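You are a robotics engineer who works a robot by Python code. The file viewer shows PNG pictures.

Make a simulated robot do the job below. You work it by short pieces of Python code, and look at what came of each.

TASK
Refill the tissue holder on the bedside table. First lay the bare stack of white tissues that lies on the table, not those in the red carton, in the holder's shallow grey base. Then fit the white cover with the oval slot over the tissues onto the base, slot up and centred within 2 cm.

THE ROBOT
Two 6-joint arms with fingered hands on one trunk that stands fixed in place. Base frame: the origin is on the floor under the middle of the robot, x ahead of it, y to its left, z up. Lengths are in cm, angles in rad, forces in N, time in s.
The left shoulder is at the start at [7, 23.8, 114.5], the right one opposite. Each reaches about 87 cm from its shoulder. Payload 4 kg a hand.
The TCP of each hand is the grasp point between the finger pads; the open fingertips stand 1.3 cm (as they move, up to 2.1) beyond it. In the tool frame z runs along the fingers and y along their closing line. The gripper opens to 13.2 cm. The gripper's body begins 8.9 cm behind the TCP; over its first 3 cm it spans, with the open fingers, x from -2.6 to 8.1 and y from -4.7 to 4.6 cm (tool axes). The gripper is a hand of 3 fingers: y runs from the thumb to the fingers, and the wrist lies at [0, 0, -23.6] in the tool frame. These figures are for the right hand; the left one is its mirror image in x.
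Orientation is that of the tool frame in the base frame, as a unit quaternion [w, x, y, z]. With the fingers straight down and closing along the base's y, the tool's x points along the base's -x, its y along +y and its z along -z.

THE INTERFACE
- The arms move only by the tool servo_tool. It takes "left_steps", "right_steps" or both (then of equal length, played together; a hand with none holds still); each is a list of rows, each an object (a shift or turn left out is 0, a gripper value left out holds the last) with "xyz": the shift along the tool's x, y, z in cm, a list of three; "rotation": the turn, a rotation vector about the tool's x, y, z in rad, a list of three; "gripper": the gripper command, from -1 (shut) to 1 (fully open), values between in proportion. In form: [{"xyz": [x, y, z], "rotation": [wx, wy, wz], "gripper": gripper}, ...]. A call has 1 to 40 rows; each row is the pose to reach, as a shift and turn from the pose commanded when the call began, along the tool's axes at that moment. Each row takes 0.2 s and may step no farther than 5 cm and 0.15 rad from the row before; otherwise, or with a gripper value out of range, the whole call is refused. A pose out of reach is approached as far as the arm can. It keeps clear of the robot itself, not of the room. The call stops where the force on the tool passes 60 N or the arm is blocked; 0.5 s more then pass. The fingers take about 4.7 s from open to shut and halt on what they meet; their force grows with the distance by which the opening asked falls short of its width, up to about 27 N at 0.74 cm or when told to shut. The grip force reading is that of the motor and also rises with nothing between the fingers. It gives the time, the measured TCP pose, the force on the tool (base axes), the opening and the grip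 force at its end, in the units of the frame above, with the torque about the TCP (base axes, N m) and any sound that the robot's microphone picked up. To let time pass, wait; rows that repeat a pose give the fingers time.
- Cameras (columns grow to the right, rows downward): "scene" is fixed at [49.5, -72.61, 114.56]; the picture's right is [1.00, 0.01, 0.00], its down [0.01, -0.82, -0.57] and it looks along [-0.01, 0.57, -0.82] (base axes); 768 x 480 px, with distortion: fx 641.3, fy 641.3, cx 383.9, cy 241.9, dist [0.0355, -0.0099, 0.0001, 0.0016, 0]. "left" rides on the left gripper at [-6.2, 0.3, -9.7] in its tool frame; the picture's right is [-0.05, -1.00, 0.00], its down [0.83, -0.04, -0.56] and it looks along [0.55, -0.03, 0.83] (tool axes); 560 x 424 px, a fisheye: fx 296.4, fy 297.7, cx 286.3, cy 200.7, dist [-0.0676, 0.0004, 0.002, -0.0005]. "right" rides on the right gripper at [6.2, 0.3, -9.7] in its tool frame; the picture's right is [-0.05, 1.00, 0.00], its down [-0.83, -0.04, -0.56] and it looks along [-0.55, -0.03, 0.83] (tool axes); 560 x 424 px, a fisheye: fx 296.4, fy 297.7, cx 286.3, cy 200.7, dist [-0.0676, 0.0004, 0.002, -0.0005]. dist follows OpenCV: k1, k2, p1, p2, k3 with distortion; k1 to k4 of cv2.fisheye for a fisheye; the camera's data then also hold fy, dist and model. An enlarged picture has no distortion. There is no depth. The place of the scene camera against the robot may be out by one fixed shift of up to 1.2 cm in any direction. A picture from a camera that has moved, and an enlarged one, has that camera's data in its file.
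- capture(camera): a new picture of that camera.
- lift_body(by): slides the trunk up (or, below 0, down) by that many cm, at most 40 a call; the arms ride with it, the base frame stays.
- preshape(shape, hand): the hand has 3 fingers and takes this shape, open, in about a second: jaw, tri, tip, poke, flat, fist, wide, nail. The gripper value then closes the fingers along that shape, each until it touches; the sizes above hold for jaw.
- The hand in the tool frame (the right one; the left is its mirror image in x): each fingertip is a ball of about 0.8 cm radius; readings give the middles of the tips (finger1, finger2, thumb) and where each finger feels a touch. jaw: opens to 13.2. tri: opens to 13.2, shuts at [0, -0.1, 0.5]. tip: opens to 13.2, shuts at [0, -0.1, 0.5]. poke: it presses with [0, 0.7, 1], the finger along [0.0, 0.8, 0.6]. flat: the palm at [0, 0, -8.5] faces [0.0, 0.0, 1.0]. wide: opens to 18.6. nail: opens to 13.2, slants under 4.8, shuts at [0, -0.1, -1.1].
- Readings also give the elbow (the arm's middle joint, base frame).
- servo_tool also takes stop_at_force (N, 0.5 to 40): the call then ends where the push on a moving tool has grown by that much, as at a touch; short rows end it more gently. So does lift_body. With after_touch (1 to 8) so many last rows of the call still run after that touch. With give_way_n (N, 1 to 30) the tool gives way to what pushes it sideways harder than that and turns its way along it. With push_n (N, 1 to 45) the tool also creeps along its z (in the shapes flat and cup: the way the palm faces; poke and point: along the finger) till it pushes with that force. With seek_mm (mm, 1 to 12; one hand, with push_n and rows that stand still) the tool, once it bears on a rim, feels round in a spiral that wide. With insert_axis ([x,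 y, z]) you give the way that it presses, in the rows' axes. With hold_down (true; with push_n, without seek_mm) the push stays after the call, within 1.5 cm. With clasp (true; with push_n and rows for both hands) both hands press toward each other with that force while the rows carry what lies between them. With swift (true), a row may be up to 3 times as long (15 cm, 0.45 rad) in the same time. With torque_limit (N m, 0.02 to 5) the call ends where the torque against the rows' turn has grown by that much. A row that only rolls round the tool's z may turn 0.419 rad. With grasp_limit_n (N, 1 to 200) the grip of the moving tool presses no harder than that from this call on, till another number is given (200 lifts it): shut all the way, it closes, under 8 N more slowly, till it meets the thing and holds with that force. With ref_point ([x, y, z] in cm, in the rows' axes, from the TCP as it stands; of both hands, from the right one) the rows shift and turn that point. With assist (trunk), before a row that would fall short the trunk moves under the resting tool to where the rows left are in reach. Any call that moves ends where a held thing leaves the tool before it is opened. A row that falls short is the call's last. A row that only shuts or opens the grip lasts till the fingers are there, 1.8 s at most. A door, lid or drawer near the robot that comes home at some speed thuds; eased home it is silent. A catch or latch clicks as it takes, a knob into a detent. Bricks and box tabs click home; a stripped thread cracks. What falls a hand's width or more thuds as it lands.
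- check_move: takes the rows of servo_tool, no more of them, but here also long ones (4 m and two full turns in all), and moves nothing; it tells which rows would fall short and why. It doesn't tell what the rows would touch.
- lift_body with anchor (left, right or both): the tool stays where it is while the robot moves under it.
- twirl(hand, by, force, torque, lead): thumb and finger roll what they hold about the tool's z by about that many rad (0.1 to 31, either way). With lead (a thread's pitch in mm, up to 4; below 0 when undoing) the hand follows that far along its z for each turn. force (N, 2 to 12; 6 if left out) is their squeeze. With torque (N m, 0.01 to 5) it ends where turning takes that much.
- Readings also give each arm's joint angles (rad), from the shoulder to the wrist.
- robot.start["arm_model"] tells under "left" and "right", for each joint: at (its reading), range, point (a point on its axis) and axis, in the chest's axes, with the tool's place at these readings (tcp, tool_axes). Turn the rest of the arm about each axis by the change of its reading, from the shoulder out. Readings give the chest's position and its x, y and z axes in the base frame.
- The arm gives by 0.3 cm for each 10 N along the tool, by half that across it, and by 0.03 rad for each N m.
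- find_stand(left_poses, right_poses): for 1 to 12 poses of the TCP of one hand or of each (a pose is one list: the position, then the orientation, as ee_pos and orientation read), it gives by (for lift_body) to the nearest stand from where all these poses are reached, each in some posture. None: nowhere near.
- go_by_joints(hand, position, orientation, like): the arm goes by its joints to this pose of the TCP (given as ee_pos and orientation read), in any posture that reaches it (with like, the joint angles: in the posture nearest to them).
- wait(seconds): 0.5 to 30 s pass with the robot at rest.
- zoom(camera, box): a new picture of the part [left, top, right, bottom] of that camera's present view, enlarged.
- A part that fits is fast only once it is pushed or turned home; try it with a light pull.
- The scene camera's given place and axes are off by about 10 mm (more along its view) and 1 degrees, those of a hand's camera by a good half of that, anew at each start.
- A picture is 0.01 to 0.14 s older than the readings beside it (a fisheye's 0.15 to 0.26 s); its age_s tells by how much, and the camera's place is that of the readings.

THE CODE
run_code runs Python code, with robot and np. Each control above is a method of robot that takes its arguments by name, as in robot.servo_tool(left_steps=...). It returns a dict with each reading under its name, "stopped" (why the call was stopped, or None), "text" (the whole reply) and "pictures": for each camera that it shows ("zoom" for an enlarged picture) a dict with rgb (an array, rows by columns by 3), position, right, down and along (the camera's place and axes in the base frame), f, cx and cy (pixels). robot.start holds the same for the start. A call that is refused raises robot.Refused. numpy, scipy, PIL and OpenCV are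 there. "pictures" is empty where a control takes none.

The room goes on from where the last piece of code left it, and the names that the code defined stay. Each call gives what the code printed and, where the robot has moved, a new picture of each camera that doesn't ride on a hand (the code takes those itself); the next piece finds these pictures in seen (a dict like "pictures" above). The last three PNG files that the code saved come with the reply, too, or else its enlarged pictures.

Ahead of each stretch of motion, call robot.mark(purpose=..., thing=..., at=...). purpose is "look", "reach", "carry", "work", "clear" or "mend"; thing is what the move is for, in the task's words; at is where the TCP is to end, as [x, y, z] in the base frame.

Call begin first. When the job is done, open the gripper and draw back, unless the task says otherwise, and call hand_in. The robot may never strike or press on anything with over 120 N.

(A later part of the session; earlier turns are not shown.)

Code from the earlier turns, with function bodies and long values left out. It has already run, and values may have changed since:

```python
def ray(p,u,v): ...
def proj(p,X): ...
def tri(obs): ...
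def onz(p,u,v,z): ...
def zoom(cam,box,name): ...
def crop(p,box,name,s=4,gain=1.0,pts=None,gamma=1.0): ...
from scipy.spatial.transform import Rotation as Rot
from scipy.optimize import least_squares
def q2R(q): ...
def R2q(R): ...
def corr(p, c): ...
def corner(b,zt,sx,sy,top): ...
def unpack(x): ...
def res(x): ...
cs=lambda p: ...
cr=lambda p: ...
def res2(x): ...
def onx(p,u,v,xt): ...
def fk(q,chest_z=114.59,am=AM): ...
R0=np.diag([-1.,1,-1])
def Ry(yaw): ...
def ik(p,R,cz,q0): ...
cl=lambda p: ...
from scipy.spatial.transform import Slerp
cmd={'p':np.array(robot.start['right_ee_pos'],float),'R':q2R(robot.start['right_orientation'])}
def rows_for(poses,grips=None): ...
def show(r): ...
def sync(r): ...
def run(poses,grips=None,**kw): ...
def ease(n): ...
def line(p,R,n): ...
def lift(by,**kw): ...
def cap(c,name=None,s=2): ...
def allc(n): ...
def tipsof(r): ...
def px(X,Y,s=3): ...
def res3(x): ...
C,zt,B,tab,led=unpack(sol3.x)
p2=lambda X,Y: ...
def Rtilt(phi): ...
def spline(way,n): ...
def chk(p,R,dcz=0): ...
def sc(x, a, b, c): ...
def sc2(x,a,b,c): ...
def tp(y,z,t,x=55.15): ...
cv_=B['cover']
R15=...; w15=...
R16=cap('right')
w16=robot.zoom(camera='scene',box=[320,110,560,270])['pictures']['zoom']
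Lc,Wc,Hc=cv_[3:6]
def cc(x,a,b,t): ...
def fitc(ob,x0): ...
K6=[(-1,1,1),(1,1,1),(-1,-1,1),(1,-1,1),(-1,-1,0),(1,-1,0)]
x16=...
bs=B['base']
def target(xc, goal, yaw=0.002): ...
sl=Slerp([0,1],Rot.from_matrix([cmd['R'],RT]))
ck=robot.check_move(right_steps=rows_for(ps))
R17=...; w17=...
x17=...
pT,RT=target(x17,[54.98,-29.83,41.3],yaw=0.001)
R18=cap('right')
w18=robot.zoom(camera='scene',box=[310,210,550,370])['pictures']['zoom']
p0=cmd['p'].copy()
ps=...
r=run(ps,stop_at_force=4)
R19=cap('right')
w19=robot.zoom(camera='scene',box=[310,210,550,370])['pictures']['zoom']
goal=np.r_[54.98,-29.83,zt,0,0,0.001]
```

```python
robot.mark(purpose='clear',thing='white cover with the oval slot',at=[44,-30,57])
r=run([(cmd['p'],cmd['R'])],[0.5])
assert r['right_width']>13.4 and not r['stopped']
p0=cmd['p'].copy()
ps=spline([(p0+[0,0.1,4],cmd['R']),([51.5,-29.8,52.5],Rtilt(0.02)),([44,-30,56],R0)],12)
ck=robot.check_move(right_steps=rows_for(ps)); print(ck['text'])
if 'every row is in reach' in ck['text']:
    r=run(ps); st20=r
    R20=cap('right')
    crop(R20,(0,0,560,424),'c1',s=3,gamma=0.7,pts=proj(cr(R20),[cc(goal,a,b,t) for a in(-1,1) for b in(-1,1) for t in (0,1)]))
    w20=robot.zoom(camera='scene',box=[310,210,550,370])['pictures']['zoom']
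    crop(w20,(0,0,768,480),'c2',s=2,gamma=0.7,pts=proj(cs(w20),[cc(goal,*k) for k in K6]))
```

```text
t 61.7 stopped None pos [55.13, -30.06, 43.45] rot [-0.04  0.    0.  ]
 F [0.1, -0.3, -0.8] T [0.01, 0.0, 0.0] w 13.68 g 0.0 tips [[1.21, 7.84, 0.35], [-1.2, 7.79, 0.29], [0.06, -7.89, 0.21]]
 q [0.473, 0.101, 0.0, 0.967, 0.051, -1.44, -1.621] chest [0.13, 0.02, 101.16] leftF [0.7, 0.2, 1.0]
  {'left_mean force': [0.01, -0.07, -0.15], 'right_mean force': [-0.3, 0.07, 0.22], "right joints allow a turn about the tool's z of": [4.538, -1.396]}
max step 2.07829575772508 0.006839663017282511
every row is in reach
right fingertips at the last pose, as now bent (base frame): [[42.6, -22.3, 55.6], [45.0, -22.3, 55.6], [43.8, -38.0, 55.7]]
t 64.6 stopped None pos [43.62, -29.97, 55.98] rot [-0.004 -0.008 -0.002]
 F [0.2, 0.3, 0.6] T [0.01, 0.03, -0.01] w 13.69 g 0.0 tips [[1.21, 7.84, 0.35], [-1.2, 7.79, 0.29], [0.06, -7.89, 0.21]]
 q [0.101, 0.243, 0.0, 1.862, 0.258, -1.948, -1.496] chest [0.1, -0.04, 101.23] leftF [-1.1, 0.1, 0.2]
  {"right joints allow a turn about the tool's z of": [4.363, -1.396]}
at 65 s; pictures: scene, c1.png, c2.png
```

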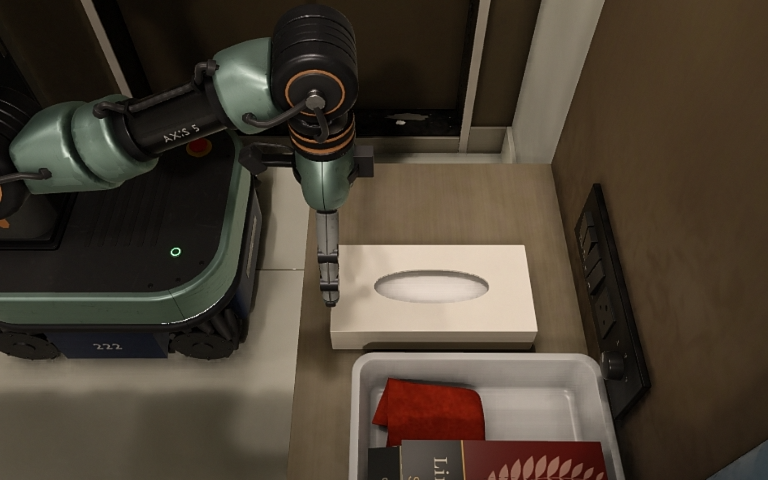

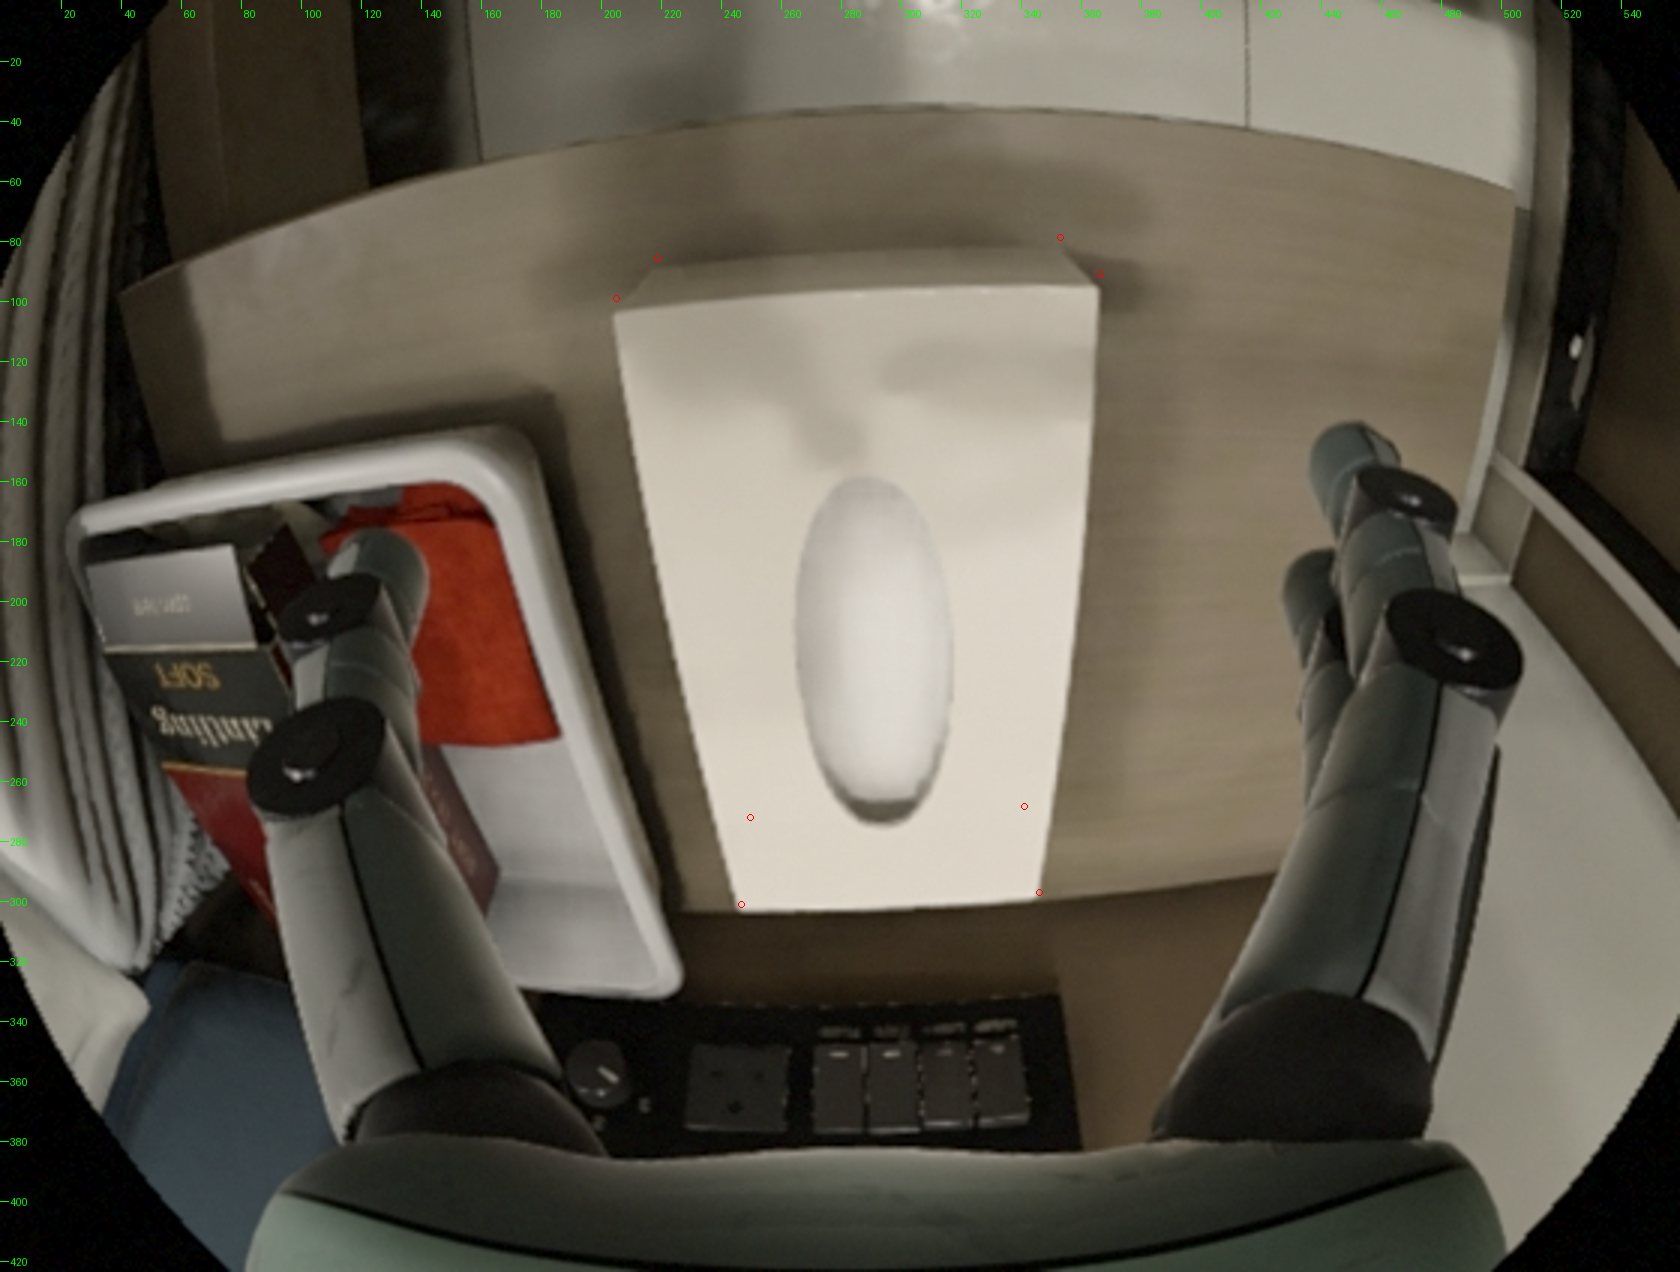

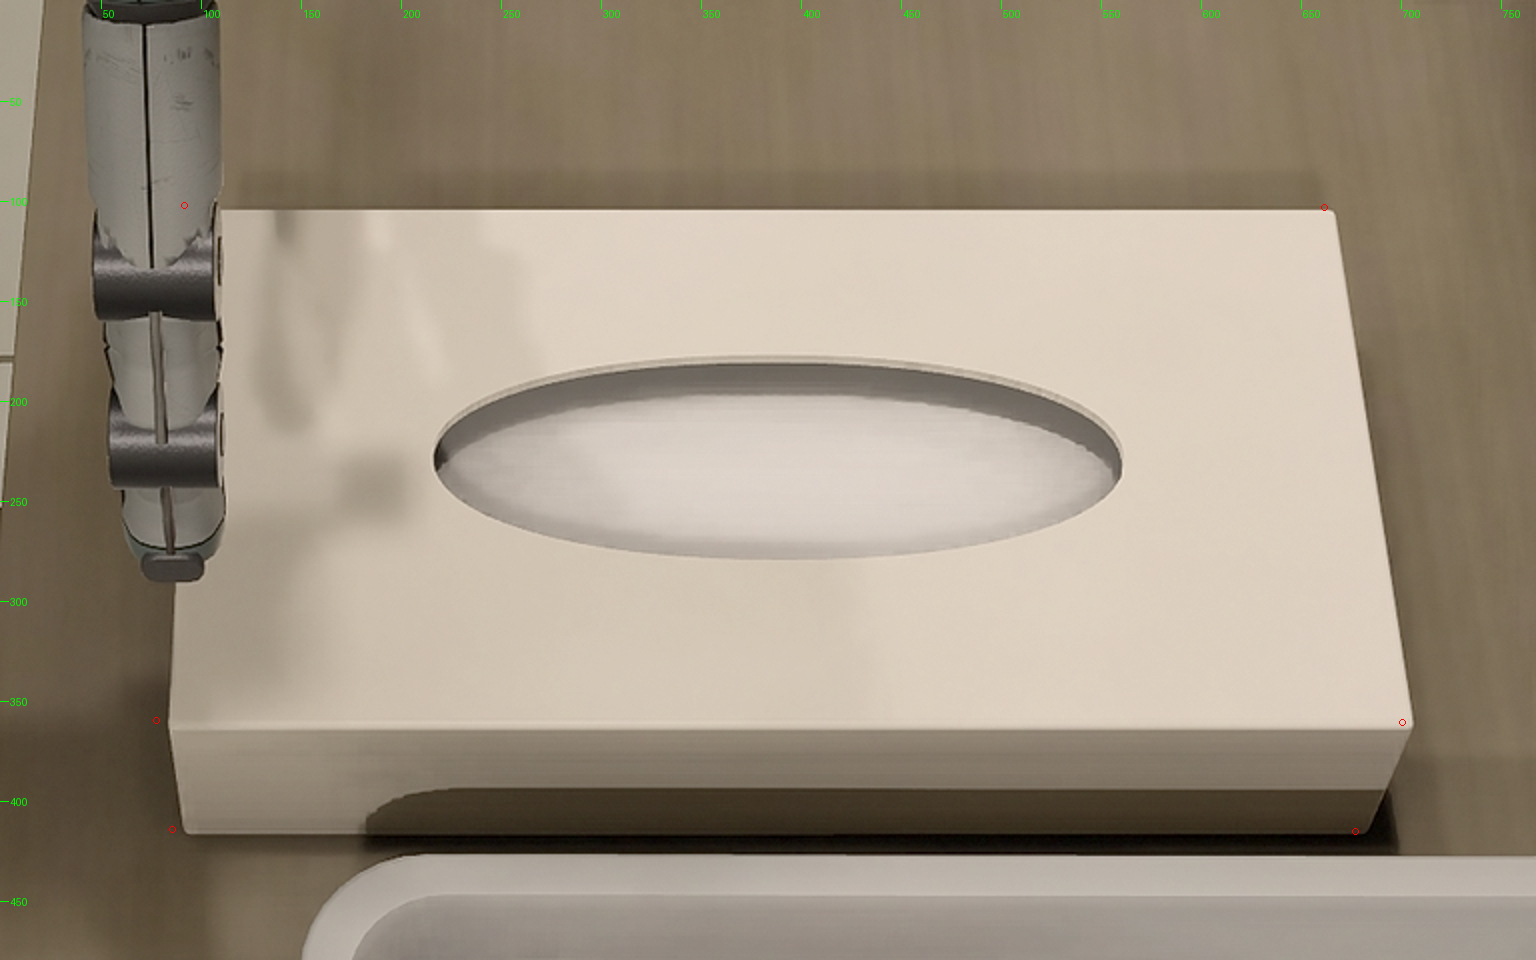

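```python
x20=fitc([(cs(w20),k,p2(*uv)) for k,uv in zip(K6[1:],[(1335,210),(168,727),(1414,727),(184,834),(1367,834)])]+[(cr(R20),(1,-1,1),px(738,911)),(cr(R20),(1,1,1),px(1040,898)),(cr(R20),(-1,-1,1),px(613,312)),(cr(R20),(-1,1,1),px(1099,287))],goal)
print('offset from base',x20[:2]-bs[:2],'height over table',x20[2]-zt,'tilt deg',np.degrees(x20[3:]))
```

```text
cover [ 55.203 -29.923  39.7     0.007   0.002   0.003] [ 0.5 -0.3  0.3 -0.4  0.7 -0.  -0.3 -0.2  0.   0.   0.6 -1.1 -1.1 -0.1
 -0.3 -1.  -0.9 -1. ]
offset from base [ 0.214 -0.088] height over table 0.0764382341866181 tilt deg [0.42  0.128 0.174]
at 65 s; pictures: none, as the robot has not moved
```

Request:
hand_in()

```text
Handed in.
```

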